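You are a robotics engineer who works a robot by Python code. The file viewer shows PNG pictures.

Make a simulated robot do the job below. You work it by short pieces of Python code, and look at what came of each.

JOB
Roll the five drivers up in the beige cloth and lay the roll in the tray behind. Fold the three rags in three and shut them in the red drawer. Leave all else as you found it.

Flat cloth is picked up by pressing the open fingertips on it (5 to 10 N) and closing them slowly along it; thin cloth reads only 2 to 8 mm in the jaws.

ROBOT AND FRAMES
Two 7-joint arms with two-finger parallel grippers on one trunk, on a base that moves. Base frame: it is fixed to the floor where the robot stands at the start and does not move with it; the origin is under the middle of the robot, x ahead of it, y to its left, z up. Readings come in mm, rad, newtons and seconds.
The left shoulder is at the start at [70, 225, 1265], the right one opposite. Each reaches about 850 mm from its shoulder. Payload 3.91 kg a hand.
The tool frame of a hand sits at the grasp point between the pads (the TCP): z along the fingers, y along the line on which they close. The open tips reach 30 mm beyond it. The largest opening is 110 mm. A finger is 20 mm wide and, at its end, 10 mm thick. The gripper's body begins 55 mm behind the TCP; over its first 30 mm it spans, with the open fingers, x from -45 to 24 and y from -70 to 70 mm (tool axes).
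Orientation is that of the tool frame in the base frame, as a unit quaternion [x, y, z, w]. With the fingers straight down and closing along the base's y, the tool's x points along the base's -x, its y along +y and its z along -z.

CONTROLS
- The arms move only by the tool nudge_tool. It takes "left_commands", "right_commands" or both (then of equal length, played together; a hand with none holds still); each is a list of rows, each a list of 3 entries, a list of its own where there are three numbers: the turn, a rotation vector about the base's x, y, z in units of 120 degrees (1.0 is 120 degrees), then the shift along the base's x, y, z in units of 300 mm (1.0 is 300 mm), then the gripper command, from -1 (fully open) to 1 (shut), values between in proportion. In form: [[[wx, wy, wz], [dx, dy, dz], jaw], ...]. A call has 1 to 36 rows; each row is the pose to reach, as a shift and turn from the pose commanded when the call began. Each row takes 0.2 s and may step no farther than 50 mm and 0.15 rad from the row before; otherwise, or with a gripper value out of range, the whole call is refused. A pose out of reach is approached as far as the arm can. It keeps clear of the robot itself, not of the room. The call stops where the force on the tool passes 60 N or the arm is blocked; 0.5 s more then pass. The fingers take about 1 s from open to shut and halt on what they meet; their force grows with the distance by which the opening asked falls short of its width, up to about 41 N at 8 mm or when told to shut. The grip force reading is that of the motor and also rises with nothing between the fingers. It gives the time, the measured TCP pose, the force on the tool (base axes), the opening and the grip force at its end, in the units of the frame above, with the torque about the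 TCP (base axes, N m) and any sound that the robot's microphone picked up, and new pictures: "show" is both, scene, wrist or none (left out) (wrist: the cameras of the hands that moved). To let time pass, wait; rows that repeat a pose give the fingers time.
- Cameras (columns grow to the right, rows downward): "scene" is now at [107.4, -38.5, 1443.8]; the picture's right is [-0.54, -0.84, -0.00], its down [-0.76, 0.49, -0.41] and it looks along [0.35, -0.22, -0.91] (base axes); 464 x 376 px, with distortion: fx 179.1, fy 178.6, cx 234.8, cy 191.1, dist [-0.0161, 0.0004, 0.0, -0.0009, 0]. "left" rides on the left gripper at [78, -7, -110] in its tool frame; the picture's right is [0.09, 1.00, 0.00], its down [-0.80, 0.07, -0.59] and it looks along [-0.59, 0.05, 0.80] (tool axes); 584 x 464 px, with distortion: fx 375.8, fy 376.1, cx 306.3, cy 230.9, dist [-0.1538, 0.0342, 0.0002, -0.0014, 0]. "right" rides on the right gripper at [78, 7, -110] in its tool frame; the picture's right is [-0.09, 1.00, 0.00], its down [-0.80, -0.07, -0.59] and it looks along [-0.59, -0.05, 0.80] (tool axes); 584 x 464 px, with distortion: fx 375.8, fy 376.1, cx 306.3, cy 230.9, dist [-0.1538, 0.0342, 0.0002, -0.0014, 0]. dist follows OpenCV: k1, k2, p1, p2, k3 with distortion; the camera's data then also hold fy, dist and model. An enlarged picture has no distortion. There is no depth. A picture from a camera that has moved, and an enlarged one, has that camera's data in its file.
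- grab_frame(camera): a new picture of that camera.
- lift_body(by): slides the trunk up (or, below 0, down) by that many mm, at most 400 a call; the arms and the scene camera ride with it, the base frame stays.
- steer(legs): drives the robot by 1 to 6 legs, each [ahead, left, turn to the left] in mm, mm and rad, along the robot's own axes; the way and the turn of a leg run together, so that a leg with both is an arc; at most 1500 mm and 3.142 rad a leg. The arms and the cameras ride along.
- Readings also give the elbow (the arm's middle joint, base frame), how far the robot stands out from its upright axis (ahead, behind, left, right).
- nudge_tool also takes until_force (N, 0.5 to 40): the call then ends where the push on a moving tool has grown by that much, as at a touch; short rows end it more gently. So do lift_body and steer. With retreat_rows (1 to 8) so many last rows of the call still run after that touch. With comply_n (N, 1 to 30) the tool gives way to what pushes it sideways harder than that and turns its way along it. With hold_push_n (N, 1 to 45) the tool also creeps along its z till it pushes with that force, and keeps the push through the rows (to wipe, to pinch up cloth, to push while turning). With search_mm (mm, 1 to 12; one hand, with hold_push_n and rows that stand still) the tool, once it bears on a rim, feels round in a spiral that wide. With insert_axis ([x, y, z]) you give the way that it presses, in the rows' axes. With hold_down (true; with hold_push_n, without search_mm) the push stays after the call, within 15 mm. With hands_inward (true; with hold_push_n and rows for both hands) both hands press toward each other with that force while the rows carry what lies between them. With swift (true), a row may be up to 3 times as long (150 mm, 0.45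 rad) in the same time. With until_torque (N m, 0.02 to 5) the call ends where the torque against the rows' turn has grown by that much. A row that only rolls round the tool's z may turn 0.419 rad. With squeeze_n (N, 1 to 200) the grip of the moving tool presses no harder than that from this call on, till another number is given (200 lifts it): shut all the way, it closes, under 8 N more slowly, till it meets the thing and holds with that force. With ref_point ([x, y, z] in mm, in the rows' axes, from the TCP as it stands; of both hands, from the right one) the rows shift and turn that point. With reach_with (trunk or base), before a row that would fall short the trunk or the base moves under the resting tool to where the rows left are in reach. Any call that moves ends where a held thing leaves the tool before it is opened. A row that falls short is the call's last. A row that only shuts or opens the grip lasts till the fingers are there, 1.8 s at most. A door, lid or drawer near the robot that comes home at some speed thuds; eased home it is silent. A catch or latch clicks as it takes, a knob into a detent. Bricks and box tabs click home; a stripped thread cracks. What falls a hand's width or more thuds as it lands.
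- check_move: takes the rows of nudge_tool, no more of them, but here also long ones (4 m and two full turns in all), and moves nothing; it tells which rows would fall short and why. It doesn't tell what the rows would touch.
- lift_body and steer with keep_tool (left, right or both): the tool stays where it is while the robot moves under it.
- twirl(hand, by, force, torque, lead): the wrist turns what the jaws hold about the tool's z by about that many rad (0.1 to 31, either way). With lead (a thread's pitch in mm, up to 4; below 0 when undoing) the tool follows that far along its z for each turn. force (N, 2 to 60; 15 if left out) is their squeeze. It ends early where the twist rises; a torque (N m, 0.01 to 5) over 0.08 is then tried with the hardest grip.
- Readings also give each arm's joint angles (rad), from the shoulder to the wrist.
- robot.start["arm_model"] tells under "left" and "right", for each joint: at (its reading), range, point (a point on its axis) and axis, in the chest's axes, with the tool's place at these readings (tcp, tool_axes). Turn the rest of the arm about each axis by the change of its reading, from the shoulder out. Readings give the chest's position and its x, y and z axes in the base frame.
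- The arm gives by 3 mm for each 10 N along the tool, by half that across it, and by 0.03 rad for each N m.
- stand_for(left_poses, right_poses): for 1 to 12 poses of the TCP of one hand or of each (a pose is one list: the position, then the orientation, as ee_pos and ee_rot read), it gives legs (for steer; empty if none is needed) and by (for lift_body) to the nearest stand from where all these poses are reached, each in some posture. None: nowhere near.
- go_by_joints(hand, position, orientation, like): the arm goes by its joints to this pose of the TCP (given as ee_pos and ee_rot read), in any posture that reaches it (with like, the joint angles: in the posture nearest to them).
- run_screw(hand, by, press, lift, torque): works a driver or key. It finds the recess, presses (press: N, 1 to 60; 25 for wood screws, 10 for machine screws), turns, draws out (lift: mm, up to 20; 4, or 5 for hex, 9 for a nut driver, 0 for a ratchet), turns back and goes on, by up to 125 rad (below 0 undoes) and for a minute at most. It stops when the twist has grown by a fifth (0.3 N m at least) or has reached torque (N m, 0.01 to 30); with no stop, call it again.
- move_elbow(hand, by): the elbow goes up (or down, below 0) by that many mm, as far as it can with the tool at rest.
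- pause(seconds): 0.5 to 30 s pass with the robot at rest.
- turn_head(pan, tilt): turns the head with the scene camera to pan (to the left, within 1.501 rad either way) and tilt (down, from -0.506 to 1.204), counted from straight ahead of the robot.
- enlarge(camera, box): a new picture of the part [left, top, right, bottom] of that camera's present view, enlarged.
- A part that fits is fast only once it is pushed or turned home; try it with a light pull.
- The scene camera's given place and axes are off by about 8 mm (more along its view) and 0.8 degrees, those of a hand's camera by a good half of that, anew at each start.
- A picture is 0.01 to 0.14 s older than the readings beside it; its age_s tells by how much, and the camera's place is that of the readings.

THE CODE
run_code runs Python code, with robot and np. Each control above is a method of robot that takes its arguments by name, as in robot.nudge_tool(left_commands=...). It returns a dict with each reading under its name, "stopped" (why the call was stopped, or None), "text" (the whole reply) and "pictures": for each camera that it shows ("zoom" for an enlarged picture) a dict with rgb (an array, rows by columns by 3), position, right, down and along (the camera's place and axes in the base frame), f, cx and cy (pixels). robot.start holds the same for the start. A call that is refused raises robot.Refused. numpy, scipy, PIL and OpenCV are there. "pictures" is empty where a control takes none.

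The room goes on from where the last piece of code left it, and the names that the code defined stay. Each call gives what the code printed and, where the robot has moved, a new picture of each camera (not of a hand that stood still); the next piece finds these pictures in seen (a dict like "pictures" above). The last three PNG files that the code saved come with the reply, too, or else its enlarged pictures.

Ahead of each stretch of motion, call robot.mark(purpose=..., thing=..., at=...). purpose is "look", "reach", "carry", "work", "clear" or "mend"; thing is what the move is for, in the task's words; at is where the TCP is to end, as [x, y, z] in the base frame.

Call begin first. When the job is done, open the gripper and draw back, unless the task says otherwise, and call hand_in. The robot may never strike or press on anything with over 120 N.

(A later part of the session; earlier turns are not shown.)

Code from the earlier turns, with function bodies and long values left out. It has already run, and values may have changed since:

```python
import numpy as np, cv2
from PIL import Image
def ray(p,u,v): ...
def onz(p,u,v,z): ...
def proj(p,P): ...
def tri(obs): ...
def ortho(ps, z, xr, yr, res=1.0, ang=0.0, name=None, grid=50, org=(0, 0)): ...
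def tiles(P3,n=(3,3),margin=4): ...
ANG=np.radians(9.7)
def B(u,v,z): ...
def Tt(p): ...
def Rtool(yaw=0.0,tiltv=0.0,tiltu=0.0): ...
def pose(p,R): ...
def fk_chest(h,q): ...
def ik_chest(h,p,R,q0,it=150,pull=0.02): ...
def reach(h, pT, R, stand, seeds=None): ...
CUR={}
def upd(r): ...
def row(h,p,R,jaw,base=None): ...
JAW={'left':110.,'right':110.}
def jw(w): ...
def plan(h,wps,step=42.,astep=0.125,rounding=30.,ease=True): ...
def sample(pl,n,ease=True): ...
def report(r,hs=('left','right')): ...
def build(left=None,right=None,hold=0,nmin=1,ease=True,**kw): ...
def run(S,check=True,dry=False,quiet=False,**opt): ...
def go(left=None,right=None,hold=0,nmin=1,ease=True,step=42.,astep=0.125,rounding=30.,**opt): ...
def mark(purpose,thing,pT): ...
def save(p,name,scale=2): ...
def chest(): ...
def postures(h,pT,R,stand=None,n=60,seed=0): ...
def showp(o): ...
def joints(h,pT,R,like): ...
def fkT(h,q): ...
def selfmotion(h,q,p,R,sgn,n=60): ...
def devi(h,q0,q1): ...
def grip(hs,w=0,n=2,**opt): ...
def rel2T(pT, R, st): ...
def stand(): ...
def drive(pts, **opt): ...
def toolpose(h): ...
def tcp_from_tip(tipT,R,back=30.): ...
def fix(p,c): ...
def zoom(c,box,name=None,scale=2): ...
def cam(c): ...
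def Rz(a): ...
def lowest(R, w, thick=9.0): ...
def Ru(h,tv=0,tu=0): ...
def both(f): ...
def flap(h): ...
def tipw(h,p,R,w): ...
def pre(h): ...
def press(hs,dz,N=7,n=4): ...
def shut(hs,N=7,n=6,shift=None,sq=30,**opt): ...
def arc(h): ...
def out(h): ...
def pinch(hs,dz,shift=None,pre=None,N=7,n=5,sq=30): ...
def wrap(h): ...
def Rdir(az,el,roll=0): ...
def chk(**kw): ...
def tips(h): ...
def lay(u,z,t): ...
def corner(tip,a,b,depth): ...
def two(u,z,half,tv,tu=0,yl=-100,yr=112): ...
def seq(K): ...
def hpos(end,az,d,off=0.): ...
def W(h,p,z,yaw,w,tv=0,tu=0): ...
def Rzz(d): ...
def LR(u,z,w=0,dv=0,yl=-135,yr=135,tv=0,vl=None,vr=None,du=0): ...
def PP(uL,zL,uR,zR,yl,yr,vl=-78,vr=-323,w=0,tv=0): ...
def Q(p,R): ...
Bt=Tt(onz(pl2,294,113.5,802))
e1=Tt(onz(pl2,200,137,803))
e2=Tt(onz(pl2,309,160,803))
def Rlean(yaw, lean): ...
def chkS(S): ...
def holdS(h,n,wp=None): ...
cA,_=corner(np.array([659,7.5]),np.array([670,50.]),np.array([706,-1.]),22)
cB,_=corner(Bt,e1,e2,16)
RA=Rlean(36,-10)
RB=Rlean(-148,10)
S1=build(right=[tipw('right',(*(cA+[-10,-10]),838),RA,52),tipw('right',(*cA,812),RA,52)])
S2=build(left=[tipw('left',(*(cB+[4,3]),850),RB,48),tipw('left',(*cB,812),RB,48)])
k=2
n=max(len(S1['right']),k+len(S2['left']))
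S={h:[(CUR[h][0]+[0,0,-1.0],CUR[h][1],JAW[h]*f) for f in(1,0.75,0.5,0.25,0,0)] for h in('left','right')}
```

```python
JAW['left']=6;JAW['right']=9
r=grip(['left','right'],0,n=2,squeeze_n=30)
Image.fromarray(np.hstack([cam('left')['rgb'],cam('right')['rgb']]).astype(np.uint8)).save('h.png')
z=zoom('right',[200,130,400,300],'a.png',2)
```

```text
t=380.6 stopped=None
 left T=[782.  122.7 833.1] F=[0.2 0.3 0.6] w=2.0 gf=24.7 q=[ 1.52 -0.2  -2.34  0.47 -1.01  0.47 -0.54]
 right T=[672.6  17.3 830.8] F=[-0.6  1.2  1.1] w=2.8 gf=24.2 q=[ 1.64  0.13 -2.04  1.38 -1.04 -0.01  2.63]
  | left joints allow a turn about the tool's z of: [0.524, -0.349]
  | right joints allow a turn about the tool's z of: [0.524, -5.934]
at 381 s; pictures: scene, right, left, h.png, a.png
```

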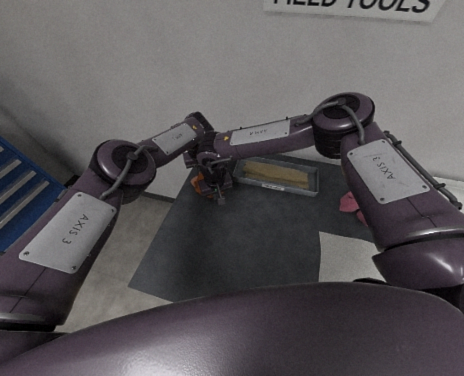

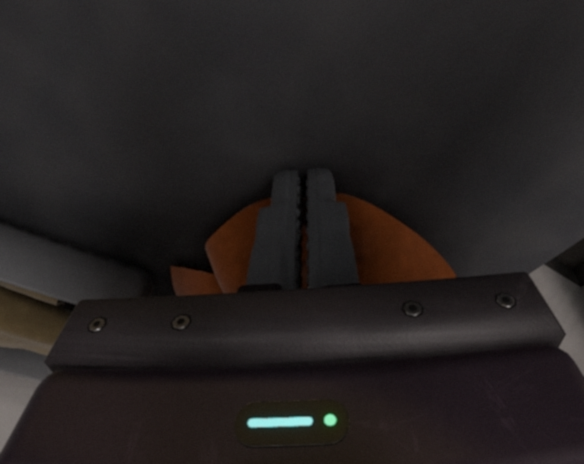

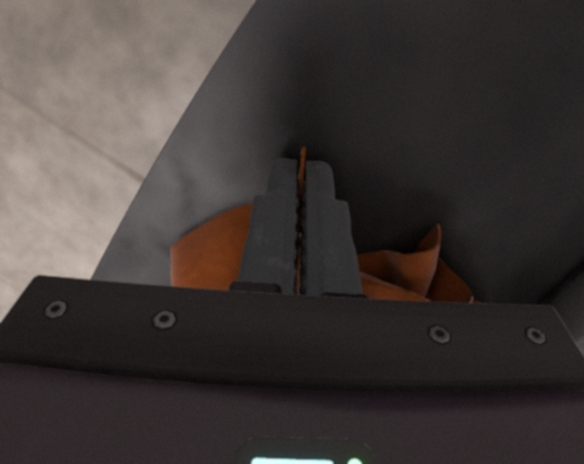

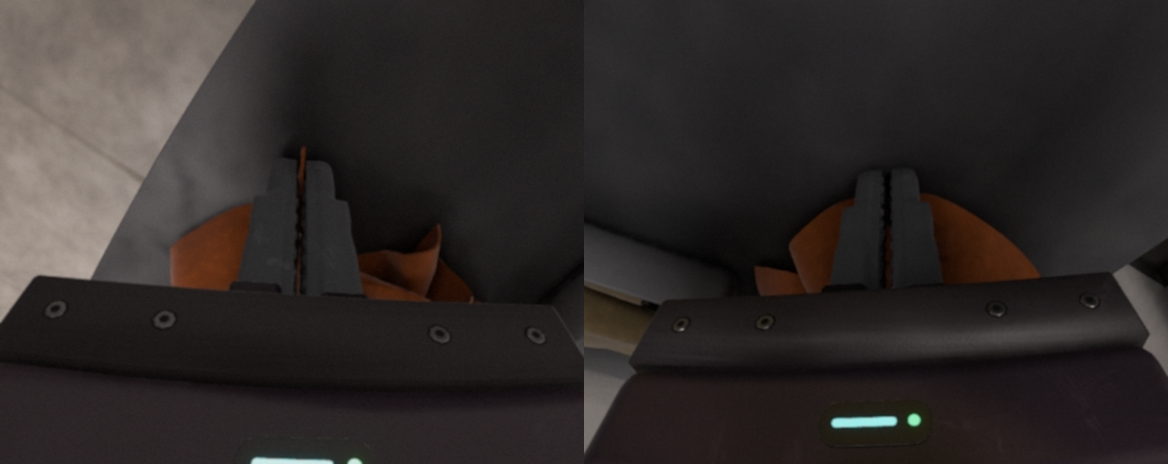

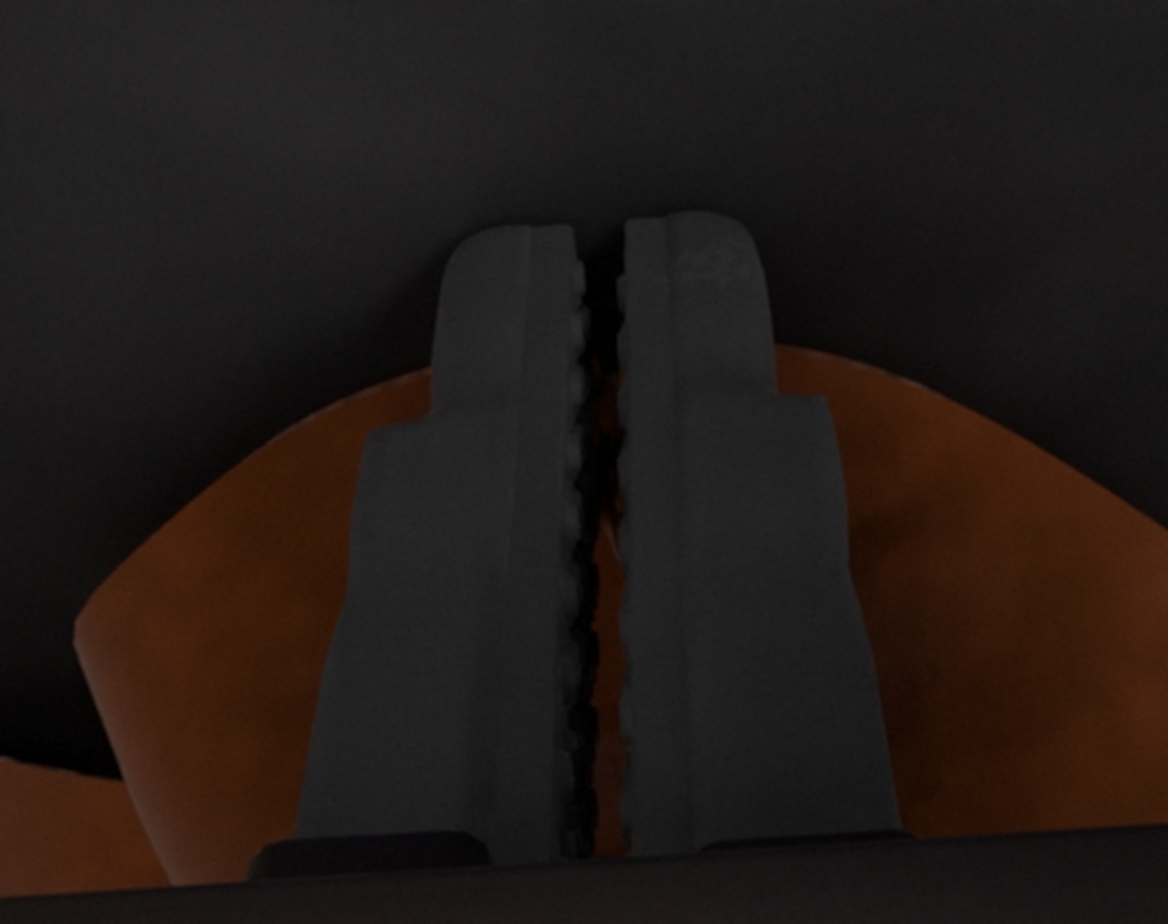

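```python
def rel(x,y):
    u,v,h=stand(); a=np.radians(h); return np.array([u+x*np.cos(a)-y*np.sin(a),v+x*np.sin(a)+y*np.cos(a)])
def Wr(h,x,y,z,yaw,w,tv=0,tu=0):   # robot-relative waypoint
    return tipw(h,(*rel(x,y),z),Rzz(stand()[2])@Rtool(yaw,tv,tu),w)
for tv in(0,20,35):
    kw=dict(left=[tipw('left',(775,128,860),Rlean(-145,12),0),Wr('left',610,95,930,-135,0,max(10,tv/2)),Wr('left',520,122,1010,-90,0,tv)],
        right=[tipw('right',(660,0,860),Rlean(42,-10),0),Wr('right',500,-80,930,50,0,max(10,tv/2)),Wr('right',520,-122,1010,90,0,tv)])
    print(tv,chk(**kw))
```

```text
0 ok n=14
20 ok n=14
35 ok n=14
at 381 s; pictures: scene
```

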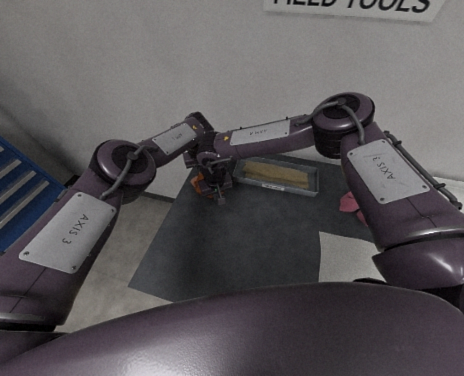

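```python
mark('work','orange rag',(*rel(500,122),1130))
tv=20
kw=dict(left=[tipw('left',(775,128,860),Rlean(-145,12),0),Wr('left',610,95,930,-135,0,10),Wr('left',520,122,1020,-90,0,tv)],
    right=[tipw('right',(660,0,860),Rlean(42,-10),0),Wr('right',500,-80,930,50,0,10),Wr('right',520,-122,1020,90,0,tv)])
r=go(**kw)
if not r['stopped']:
    r=robot.lift_body(by=110); upd(r); report(r); print(r['chest position'])
z=zoom('scene',[130,130,310,290],'a.png',2)
```

```text
t=384.0 stopped=None
 left T=[ 597.4  120.8 1047.9] F=[ 5.4 -4.8 -1.5] w=2.0 gf=24.4 q=[ 2.2   0.59 -1.98  1.96 -1.26  0.11  1.34]
 right T=[ 699.3  -99.  1048.6] F=[-5.3  4.8 -0.6] w=2.8 gf=24.1 q=[ 2.28  0.55 -2.09  1.95 -1.15  0.17  1.36]
  | left joints allow a turn about the tool's z of: [4.538, -1.745]
  | right joints allow a turn about the tool's z of: [1.745, -4.538]
t=385.9 stopped=None
 left T=[ 598.2  120.9 1157.5] F=[ 2.3 -4.3 -1.1] w=2.0 gf=25.3 q=[ 2.19  0.59 -1.98  1.95 -1.26  0.11  1.34]
 right T=[ 699.6  -98.5 1158.2] F=[-4.4  4.5  0.5] w=2.8 gf=24.5 q=[ 2.28  0.55 -2.09  1.95 -1.15  0.17  1.36]
[221.1, -160.5, 1309.5]
at 386 s; pictures: scene, right, left, a.png
```

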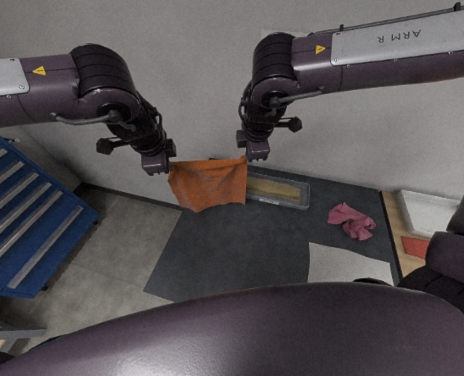

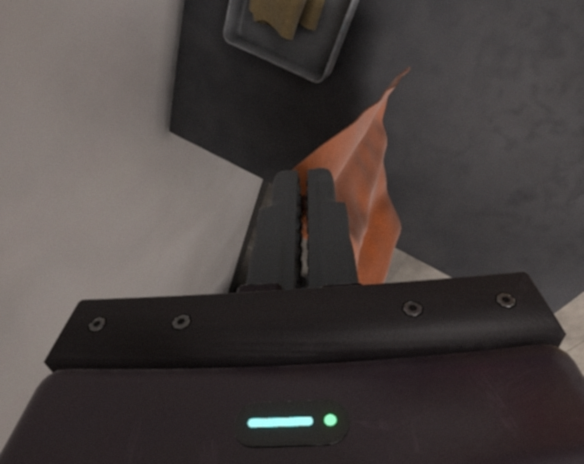

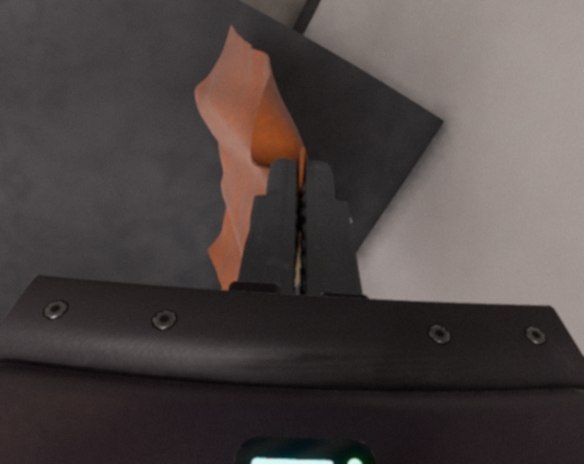

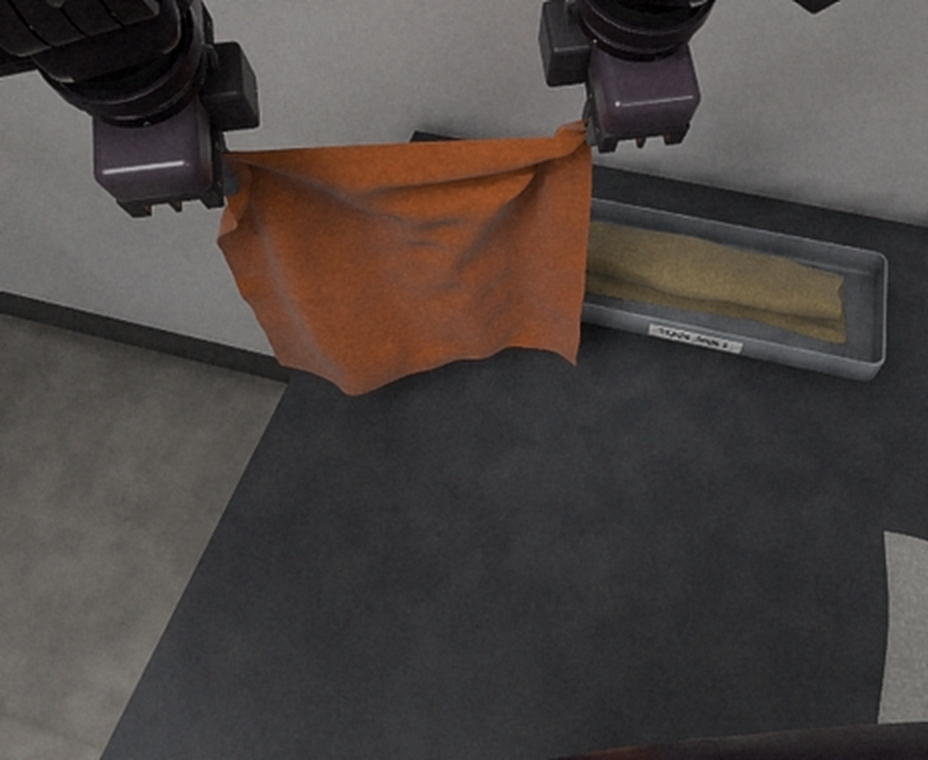

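```python
pl=cam('left');pr=cam('right')
sc=lambda x,y:(x/2,y/2)
print(z['rgb'].shape)
X,e=tri([(pr,410,68),(z,577/2,365/2)]); print('bottom right',Tt(X),e)
X,e=tri([(pl,233,25),(z,279/2,362/2)]); print('bottom left',Tt(X),e)
X,e=tri([(pl,194,92),(z,350/2,396/2)]); print('bottom mid',Tt(X),e)
print(tips('left'),tips('right'))
def RR(x,z,tv,half=120,yaw=90,w=0): return dict(left=Wr('left',x,half,z,-yaw,w,tv),right=Wr('right',x,-half,z,yaw,w,tv))
for x0 in(300,330,360):
  for tv in(0,15,30):
    print(x0,tv,chk(**seq([RR(x0,1120,tv),RR(x0,1000,tv),RR(x0+20,880,tv),RR(x0+100,825,tv/2),RR(x0+340,815,10)])))
```

```text
(380, 464, 3)
bottom right [691.2 -87.7 849.2] [np.float64(3.8), np.float64(3.8)]
bottom left [615.1 158.9 864.5] [np.float64(0.4), np.float64(0.4)]
bottom mid [601.7  84.4 867.4] [np.float64(2.9), np.float64(2.9)]
[ 607.6  125.3 1129.3] [ 708.8  -94.  1130. ]
300 0 ok n=20
300 15 n=21 left | right | row 5: joint 4, 5 at its end (1 is at the shoulder); short by 8.0 mm and 0.0 rad | row 5: joint 4, 5 at its end (1 is at the shoulder); short by 3.0 mm and 0.0 rad
300 30 n=21 left | right | row 4: joint 4, 5 at its end (1 is at the shoulder); short by 3.0 mm and 0.0 rad | row 5: joint 4, 5 at its end (1 is at the shoulder); short by 40.0 mm and 0.035 rad
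330 0 ok n=19
330 15 n=20 left | right | row 6: joint 4, 5 at its end (1 is at the shoulder); short by 34.0 mm and 0.0 rad | row 6: joint 4, 5 at its end (1 is at the shoulder); short by 24.0 mm and 0.0 rad
330 30 n=20 left | right | row 4: joint 4, 5 at its end (1 is at the shoulder); short by 8.0 mm and 0.0 rad | row 4: joint 4, 5 at its end (1 is at the shoulder); short by 4.0 mm and 0.0 rad
360 0 n=19 left | right | row 19: joint 3 at its end (1 is at the shoulder); short by 20.0 mm and 0.017 rad | row 18: joint 3 at its end (1 is at the shoulder); short by 5.0 mm and 0.0 rad
360 15 n=19 left | right | row 19: joint 3 at its end (1 is at the shoulder); short by 18.0 mm and 0.0 rad | row 19: joint 3 at its end (1 is at the shoulder); short by 20.0 mm and 0.0 rad
360 30 n=19 left | right | row 4: joint 4, 5 at its end (1 is at the shoulder); short by 13.0 mm and 0.017 rad | row 4: joint 4, 5 at its end (1 is at the shoulder); short by 8.0 mm and 0.017 rad
at 387 s; pictures: scene
```

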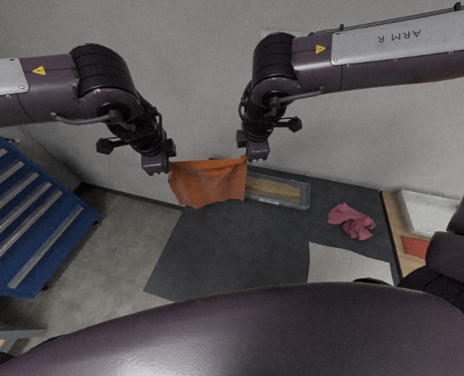

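```python
mark('carry','orange rag',(255,-75,1040))
r=drive([(-45,-195,0)])
ps=cam('scene')
z=zoom('scene',[150,150,370,330],'a.png',2)
```

```text
t=389.8 stopped=None
 left T=[ 461.5  -75.8 1159. ] F=[ 0.9 -4.2 -1.4] w=2.0 gf=24.9 q=[ 2.19  0.59 -1.98  1.96 -1.26  0.11  1.34]
 right T=[ 463.8 -317.8 1159.6] F=[-1.2  5.5  0. ] w=2.8 gf=25.2 q=[ 2.28  0.55 -2.09  1.95 -1.15  0.17  1.35]
stand [ -42.4 -198.6   -0.6] chest [-6.5, -199.8, 1309.5] [540.0, 260.0, 450.0, 440.0]
at 390 s; pictures: scene, right, left, a.png
```

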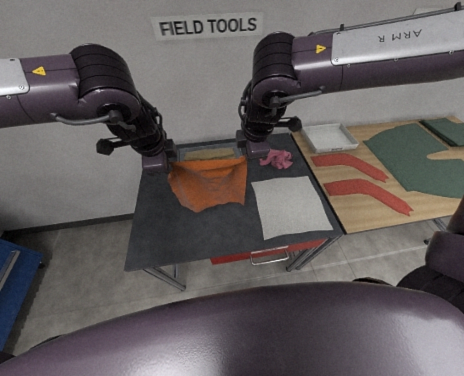

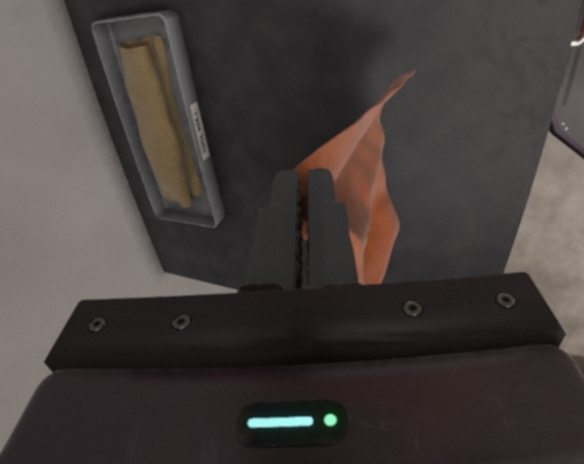

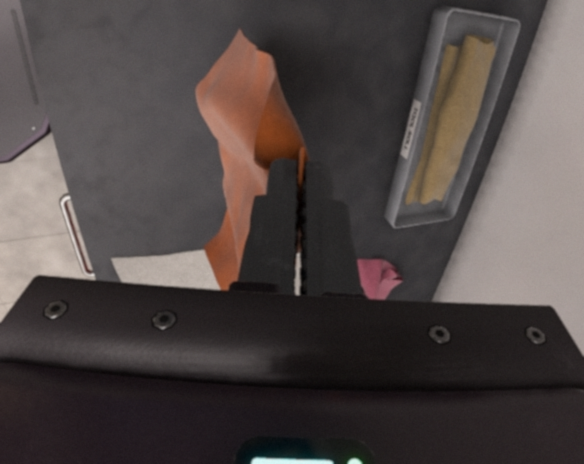

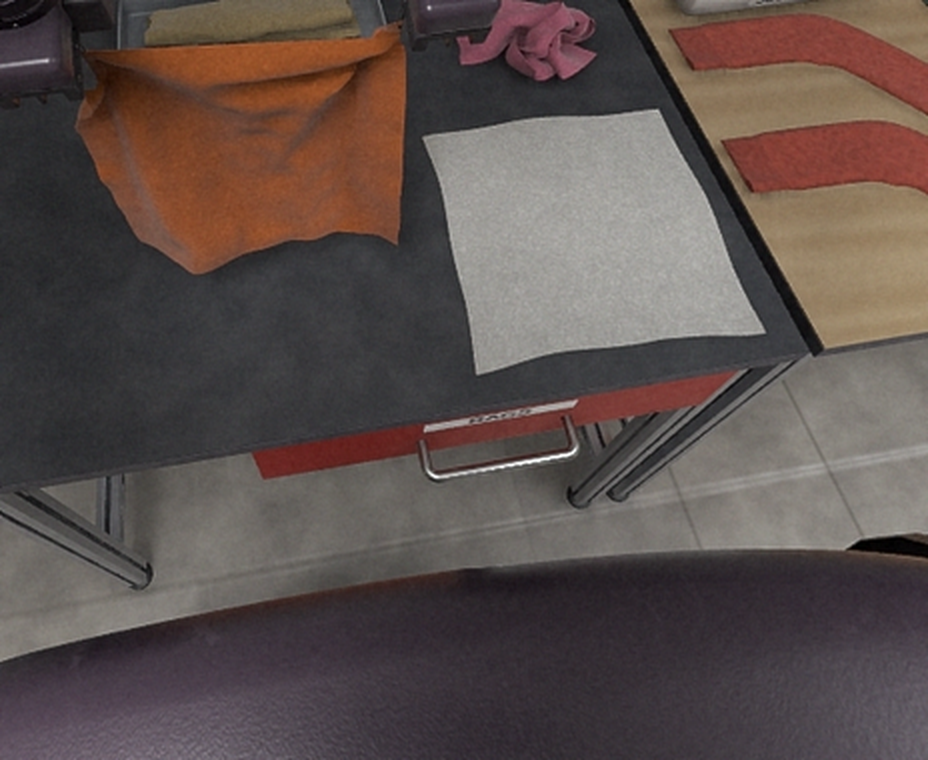

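```python
pl=cam('left');pr=cam('right')
zd=zoom('scene',[200,225,320,285],'a.png',2); print(zd['rgb'].shape)
zl=zoom('left',[30,170,150,300],'b.png',2); print(zl['rgb'].shape)
print('edge L cam',[Tt(onz(pl,x,y,800)) for x,y in[(22,5),(50,130),(95,278)]],'R cam',[Tt(onz(pr,x,y,800)) for x,y in[(561,5),(545,150),(505,268)]])
print('edge scene',[Tt(onz(z,x/2,y/2,800)) for x,y in[(0,485),(420,415),(808,352)]])
print('white',[Tt(onz(z,x/2,y/2,801)) for x,y in[(424,137),(660,110),(765,332),(477,374)]],Tt(onz(pl,112,258,801)))
```

```text
(380, 464, 3)
(462, 584, 3)
edge L cam [array([293.5, -35.1, 800. ]), array([ 290.4, -167.3,  800. ]), array([ 290.1, -399.2,  800. ])] R cam [array([ 321.5, -359.9,  800. ]), array([ 302.1, -201.8,  800. ]), array([306.8,  -9.9, 800. ])]
edge scene [array([293.3,  80. , 800. ]), array([ 295.3, -303.5,  800. ]), array([ 295.8, -696.2,  800. ])]
white [array([ 619.2, -376.8,  801. ]), array([ 615. , -673.1,  801. ]), array([ 321.9, -663.4,  801. ]), array([ 325.2, -366.3,  801. ])] [ 322.4 -365.4  801. ]
at 393 s; pictures: a.png, b.png
```

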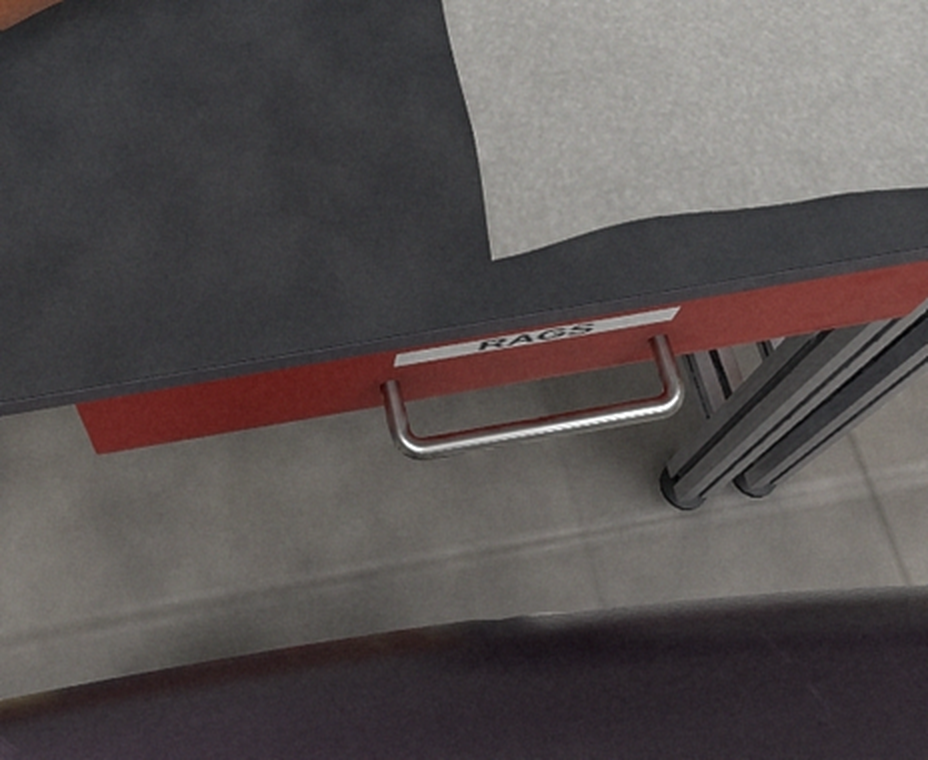

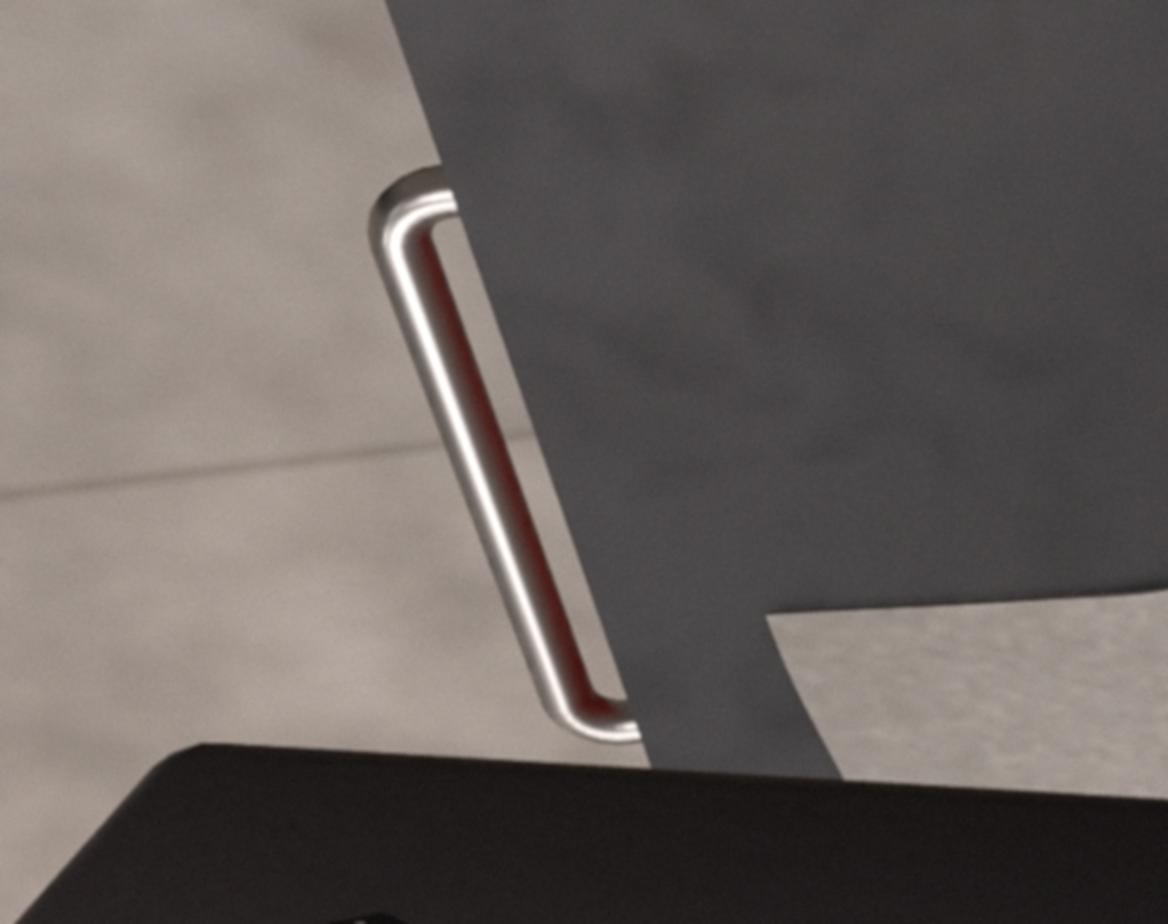

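```python
for a,b in[((410,449),(405,208)),((669,404),(585,718))]:
    X,e=tri([(zd,a[0]/2,a[1]/2),(zl,b[0]/2,b[1]/2)]); print(Tt(X),e)
VC=-192; HALF=119
def TT(u,z,tv=0,half=None,w=0,yaw=90,vc=None):
    half=HALF if half is None else half; vc=VC if vc is None else vc
    return dict(left=W('left',(u,vc+half),z,-yaw,w,tv),right=W('right',(u,vc-half),z,yaw,w,tv))
K=[TT(380,1130,10),TT(262,1120,0),TT(252,1020,0),TT(320,960,0),TT(420,890,0),TT(520,835,3),TT(610,815,6)]
print(chk(**seq(K),step=35))
```

```text
[ 257.5 -313.4  706.9] [np.float64(2.3), np.float64(2.3)]
[ 257.2 -460.4  713.3] [np.float64(1.5), np.float64(1.5)]
ok n=22
at 394 s; pictures: scene
```

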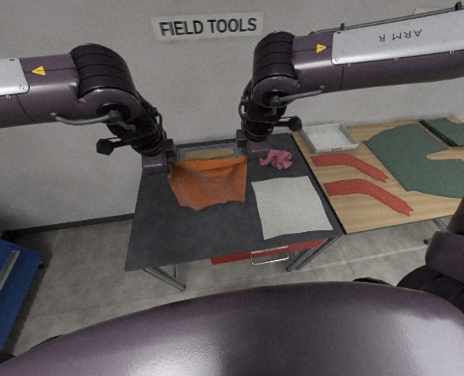

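```python
VC=-168
K=[TT(380,1130,10),TT(262,1120,0),TT(252,1010,0),TT(320,960,0),TT(420,895,0),TT(520,838,3),TT(608,815,6)]
print(chk(**seq(K),step=35))
mark('work','orange rag',(605,VC+HALF,845))
r=go(**seq(K),step=35)
z=zoom('scene',[140,165,280,275],'a.png',2)
ortho([z],803,(270,660),(-380,30),0.5,ang=ANG,name='c.png',grid=20)
```

```text
ok n=22
t=399.6 stopped=None
 left T=[607.4 -50.3 844.4] F=[-0.9 -1.5 -1.7] w=2.0 gf=24.8 q=[ 1.35  0.03 -2.24  0.5  -0.92  0.38  0.73]
 right T=[ 608.7 -285.4  843.5] F=[-0.6  0.4 -0.8] w=2.8 gf=24.2 q=[ 1.3  -0.2  -2.51  0.31 -0.82  0.59  0.93]
  | left joints allow a turn about the tool's z of: [4.014, -2.618]
  | right joints allow a turn about the tool's z of: [2.094, -4.014]
at 400 s; pictures: scene, right, left, a.png, c.png
```

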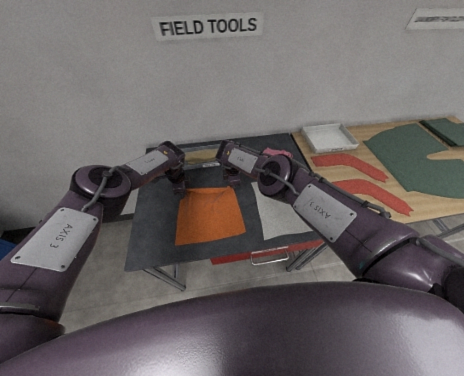

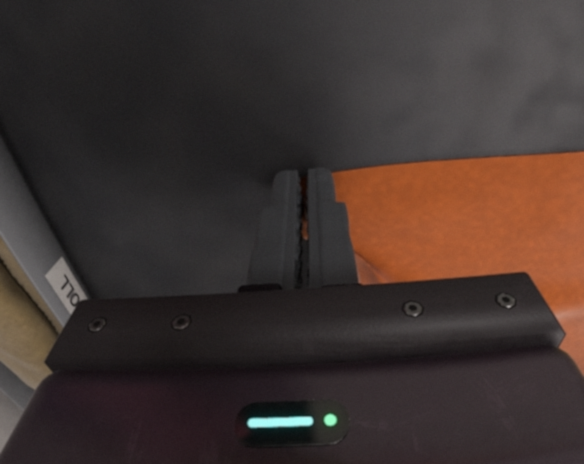

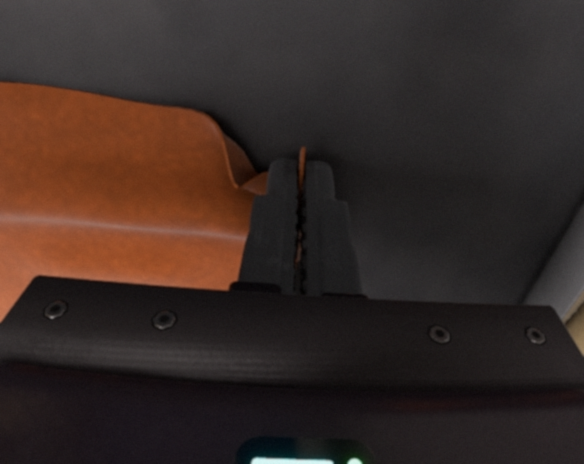

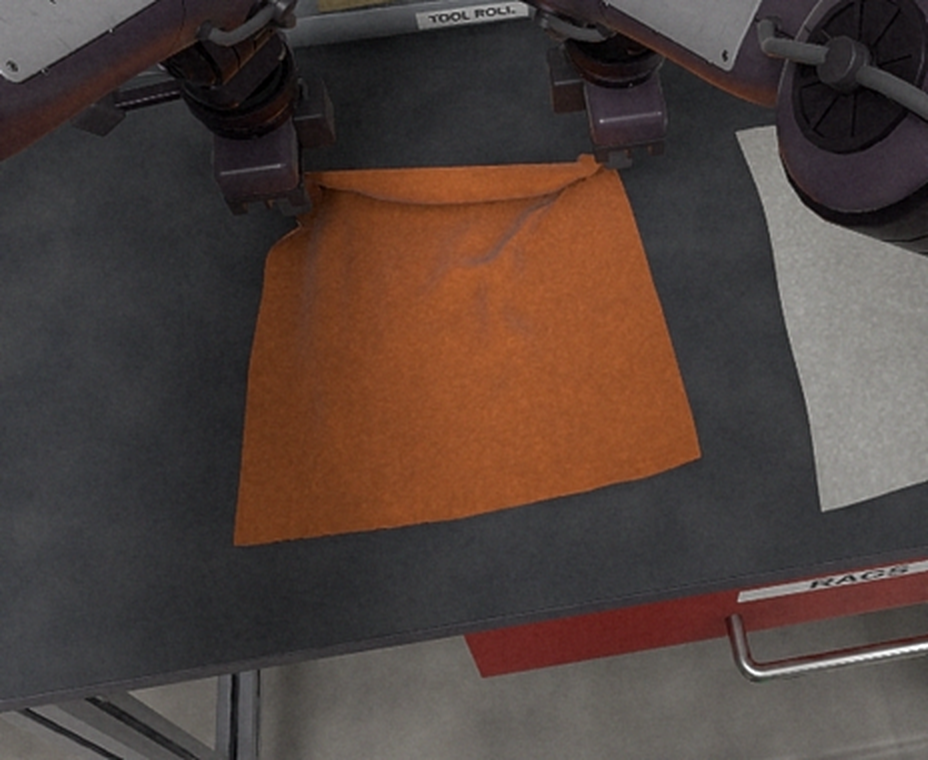

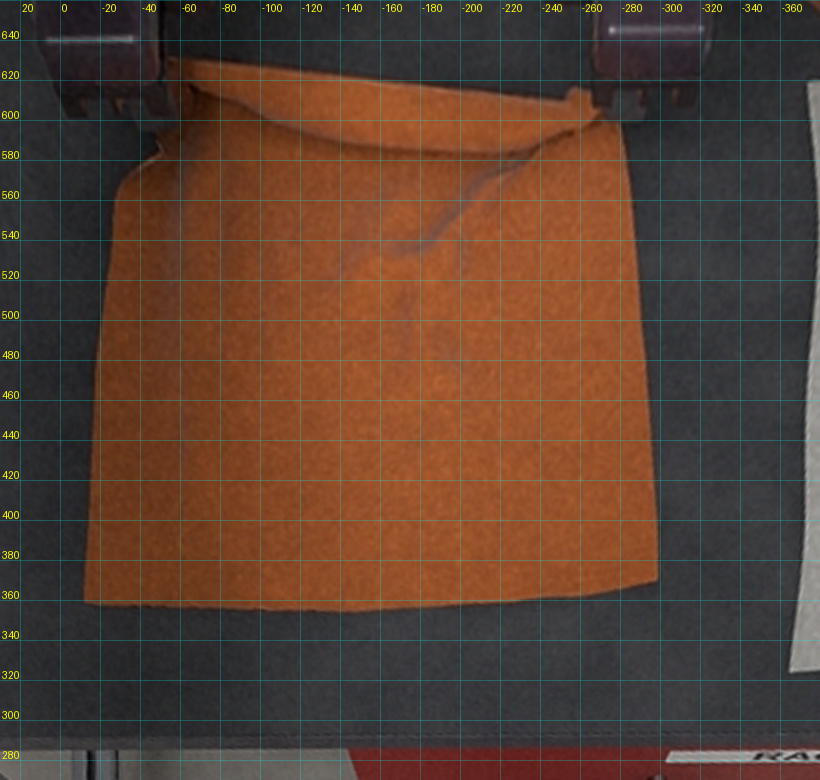

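```python
VC=-165; HALF=118
K=[TT(594,848,4),TT(550,868,0),TT(500,856,0),TT(456,836,0),TT(452,822,0)]
print(chk(**seq(K),step=22))
mark('work','orange rag',(484,VC+HALF,838))
r=go(**seq(K),step=22,rounding=10)
z=zoom('scene',[150,180,270,265],'a.png',2)
ortho([z],805,(300,620),(-340,20),0.5,ang=ANG,name='c.png',grid=20)
```

```text
ok n=10
t=402.7 stopped=None
 left T=[454.5 -49.1 851.1] F=[-0.5 -0.1  0.7] w=2.0 gf=24.5 q=[ 1.46  0.46 -2.07  1.42 -1.01 -0.03  0.99]
 right T=[ 453.5 -283.   851.5] F=[-0.1 -0.2 -1.2] w=2.8 gf=24.1 q=[ 1.47  0.27 -2.09  1.34 -1.01  0.01  1.09]
  | left joints allow a turn about the tool's z of: [4.189, -2.269]
  | right joints allow a turn about the tool's z of: [2.269, -4.363]
at 403 s; pictures: scene, right, left, a.png, c.png
```

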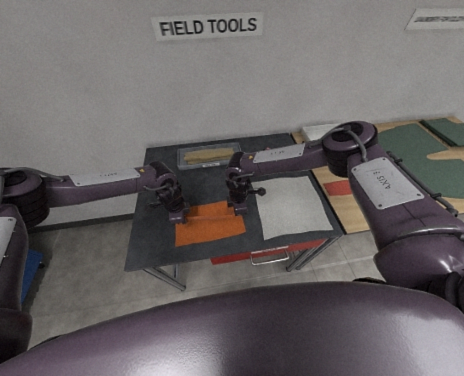

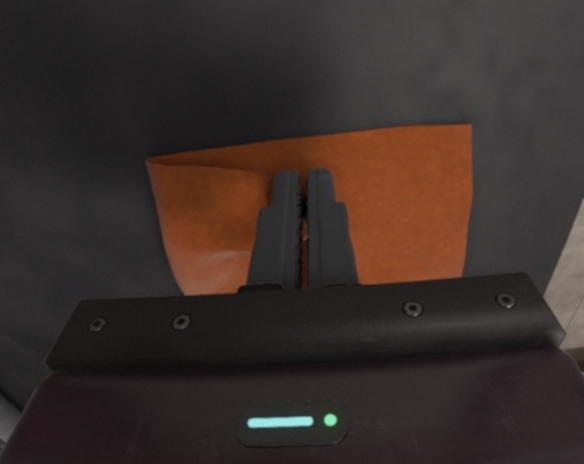

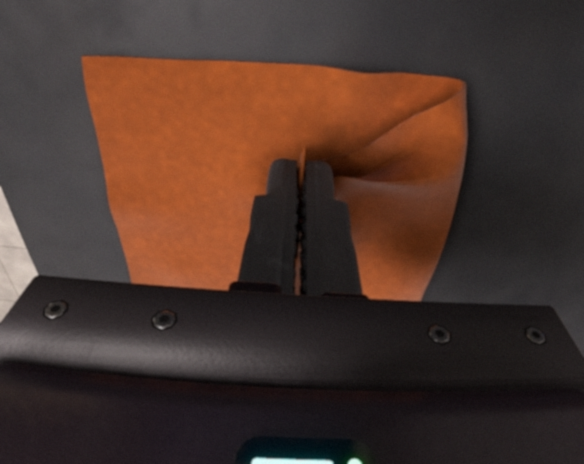

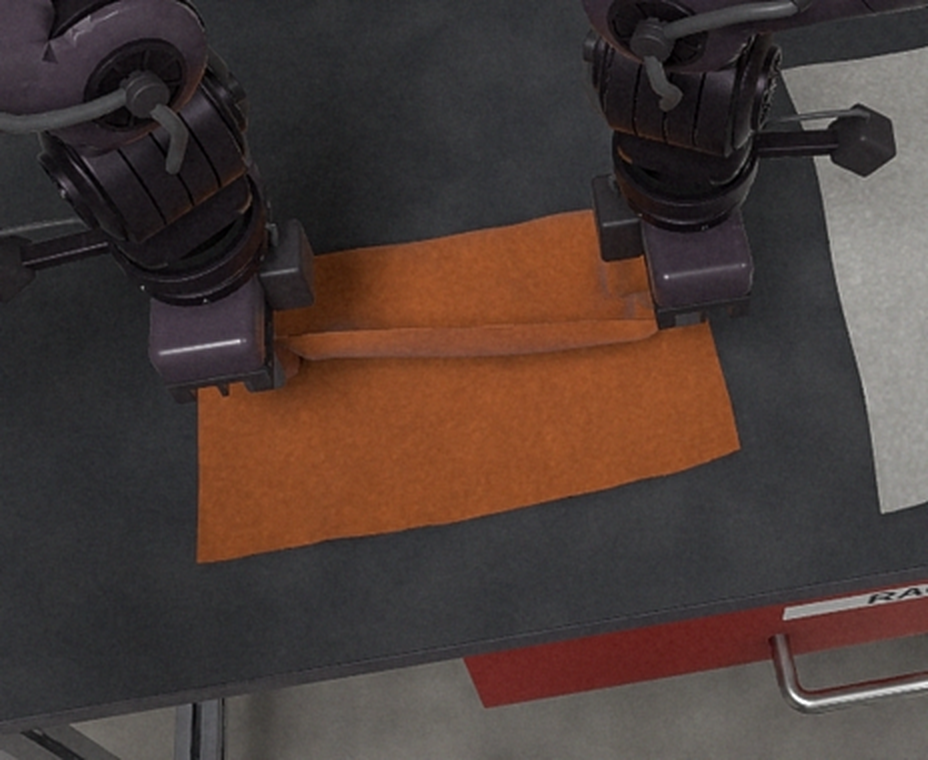

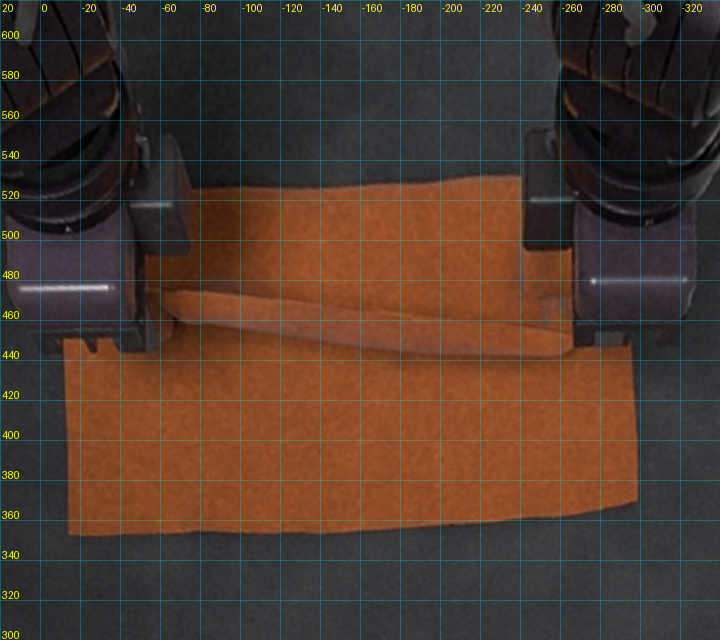

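```python
z1=zoom('scene',[180,208,212,234],'a.png',2)
z2=zoom('scene',[212,204,244,230],'b.png',2)
```

```text
at 403 s; pictures: a.png, b.png
```

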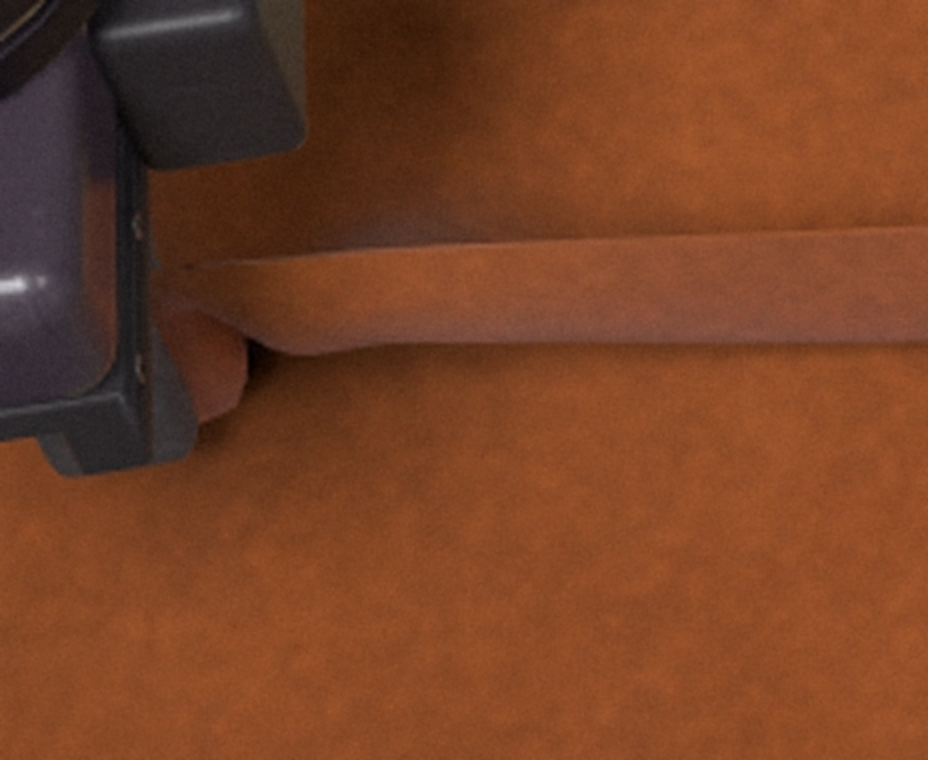

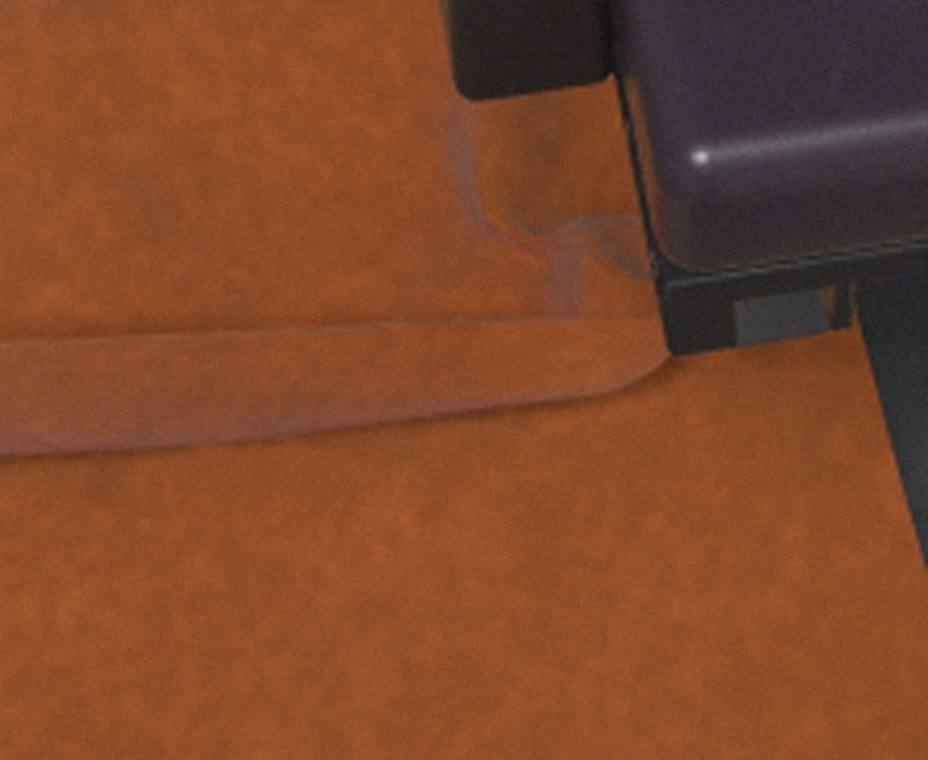

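```python
K=[TT(490,858,0),TT(545,866,0),TT(588,848,2),TT(560,860,4),TT(520,852,12),TT(494,830,22),TT(488,813,30)]
print(chk(**seq(K),step=25))
mark('mend','orange rag',(473,VC+HALF,839))
r=go(**seq(K),step=25,rounding=8)
z=zoom('scene',[150,180,270,265],'a.png',2)
ortho([z],805,(300,620),(-340,20),0.5,ang=ANG,name='c.png',grid=20)
```

```text
ok n=13
t=405.9 stopped=None
 left T=[475.1 -48.6 838.4] F=[ 1.2 -1.8  0.8] w=2.0 gf=24.7 q=[ 1.41  0.58 -2.18  1.67 -0.57 -0.64  0.93]
 right T=[ 474.5 -282.8  838.7] F=[-0.1  0.8 -0.2] w=2.8 gf=24.3 q=[ 1.43  0.35 -2.2   1.58 -0.68 -0.62  1.14]
  | left joints allow a turn about the tool's z of: [4.189, -4.887]
  | right joints allow a turn about the tool's z of: [4.712, -4.363]
at 406 s; pictures: scene, right, left, a.png, c.png
```

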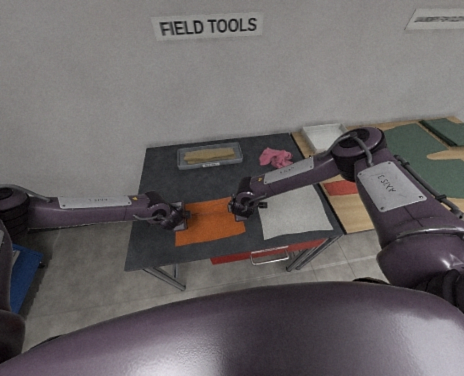

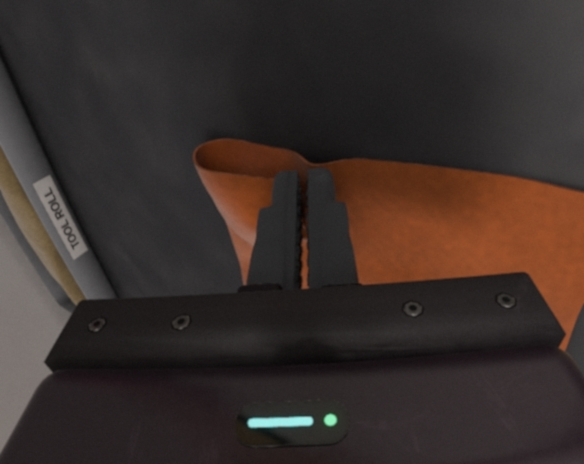

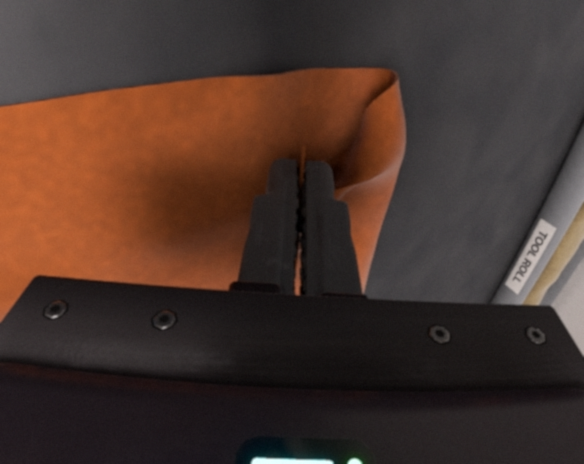

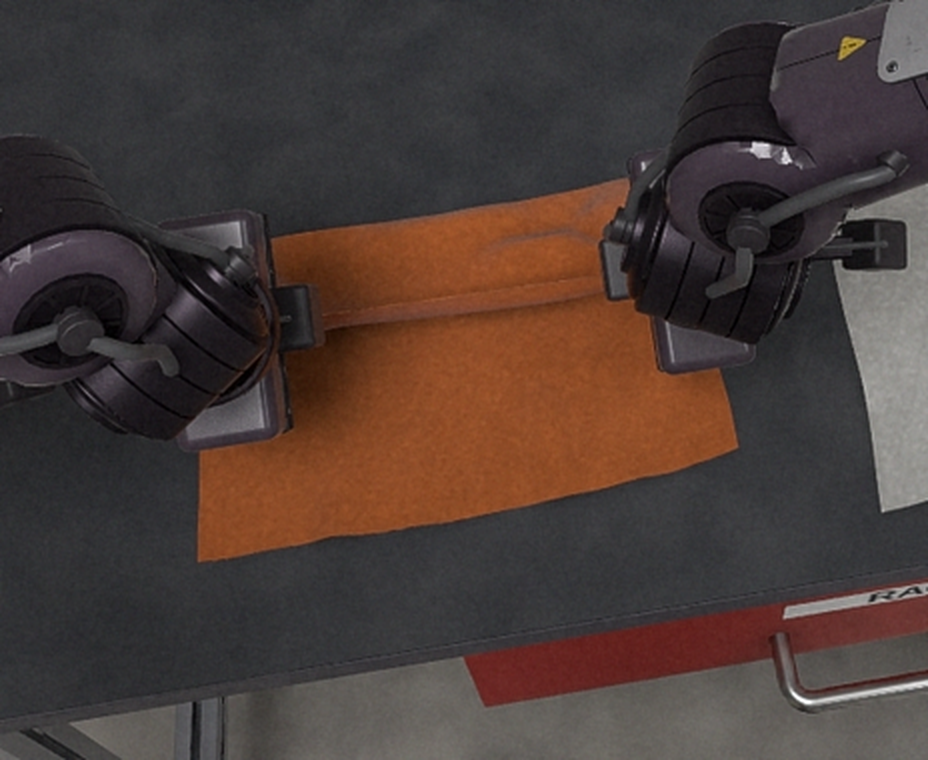

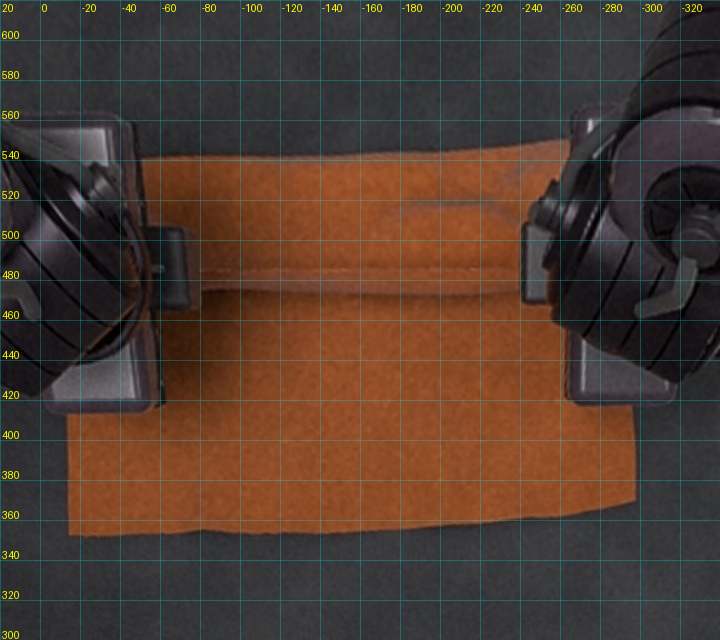

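```python
go(**seq([TT(476,813,30)]),quiet=True)
mark('clear','orange rag',(440,-45,880))
grip(['left','right'],20,n=1,quiet=True)
mark('reach','orange rag',(365,-26,865))
kw=dict(left=[W('left',(445,-42),848,-85,24,24),W('left',(365,-26),840,-45,48,0)],right=[W('right',(445,-288),848,85,24,24),W('right',(382,-286),840,45,48,0)])
print(chk(**kw)); r=go(**kw,astep=0.14)
z=zoom('scene',[150,180,270,265],'a.png',2)
ortho([z],805,(300,620),(-340,20),0.5,ang=ANG,name='c.png',grid=20)
pl=cam('left');pr=cam('right')
A=ortho([pl],801,(320,440),(-100,20),0.25,ang=ANG,name='t1.png',grid=20);Bb=ortho([pr],801,(320,440),(-340,-220),0.25,ang=ANG,name='t2.png',grid=20)
Image.fromarray(np.hstack([np.array(Image.open('t1.png')),np.array(Image.open('t2.png'))])).save('b.png')
Image.open('a.png').save('a2.png');Image.open('c.png').save('c2.png')
```

```text
ok n=9
t=410.0 stopped=None
 left T=[367.3 -27.8 869.5] F=[ 2.1  1.1 -0.4] w=46.4 gf=0.0 q=[ 1.35  0.72 -1.89  1.79 -1.15 -0.26  1.84]
 right T=[ 382.6 -286.1  870.1] F=[-0.5 -0.2 -1. ] w=48.8 gf=0.0 q=[ 1.34  0.45 -1.86  1.64 -1.2  -0.24  1.95]
  | left joints allow a turn about the tool's z of: [5.061, -1.222]
  | right joints allow a turn about the tool's z of: [1.222, -5.236]
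at 410 s; pictures: scene, right, left, b.png, a2.png, c2.png
```

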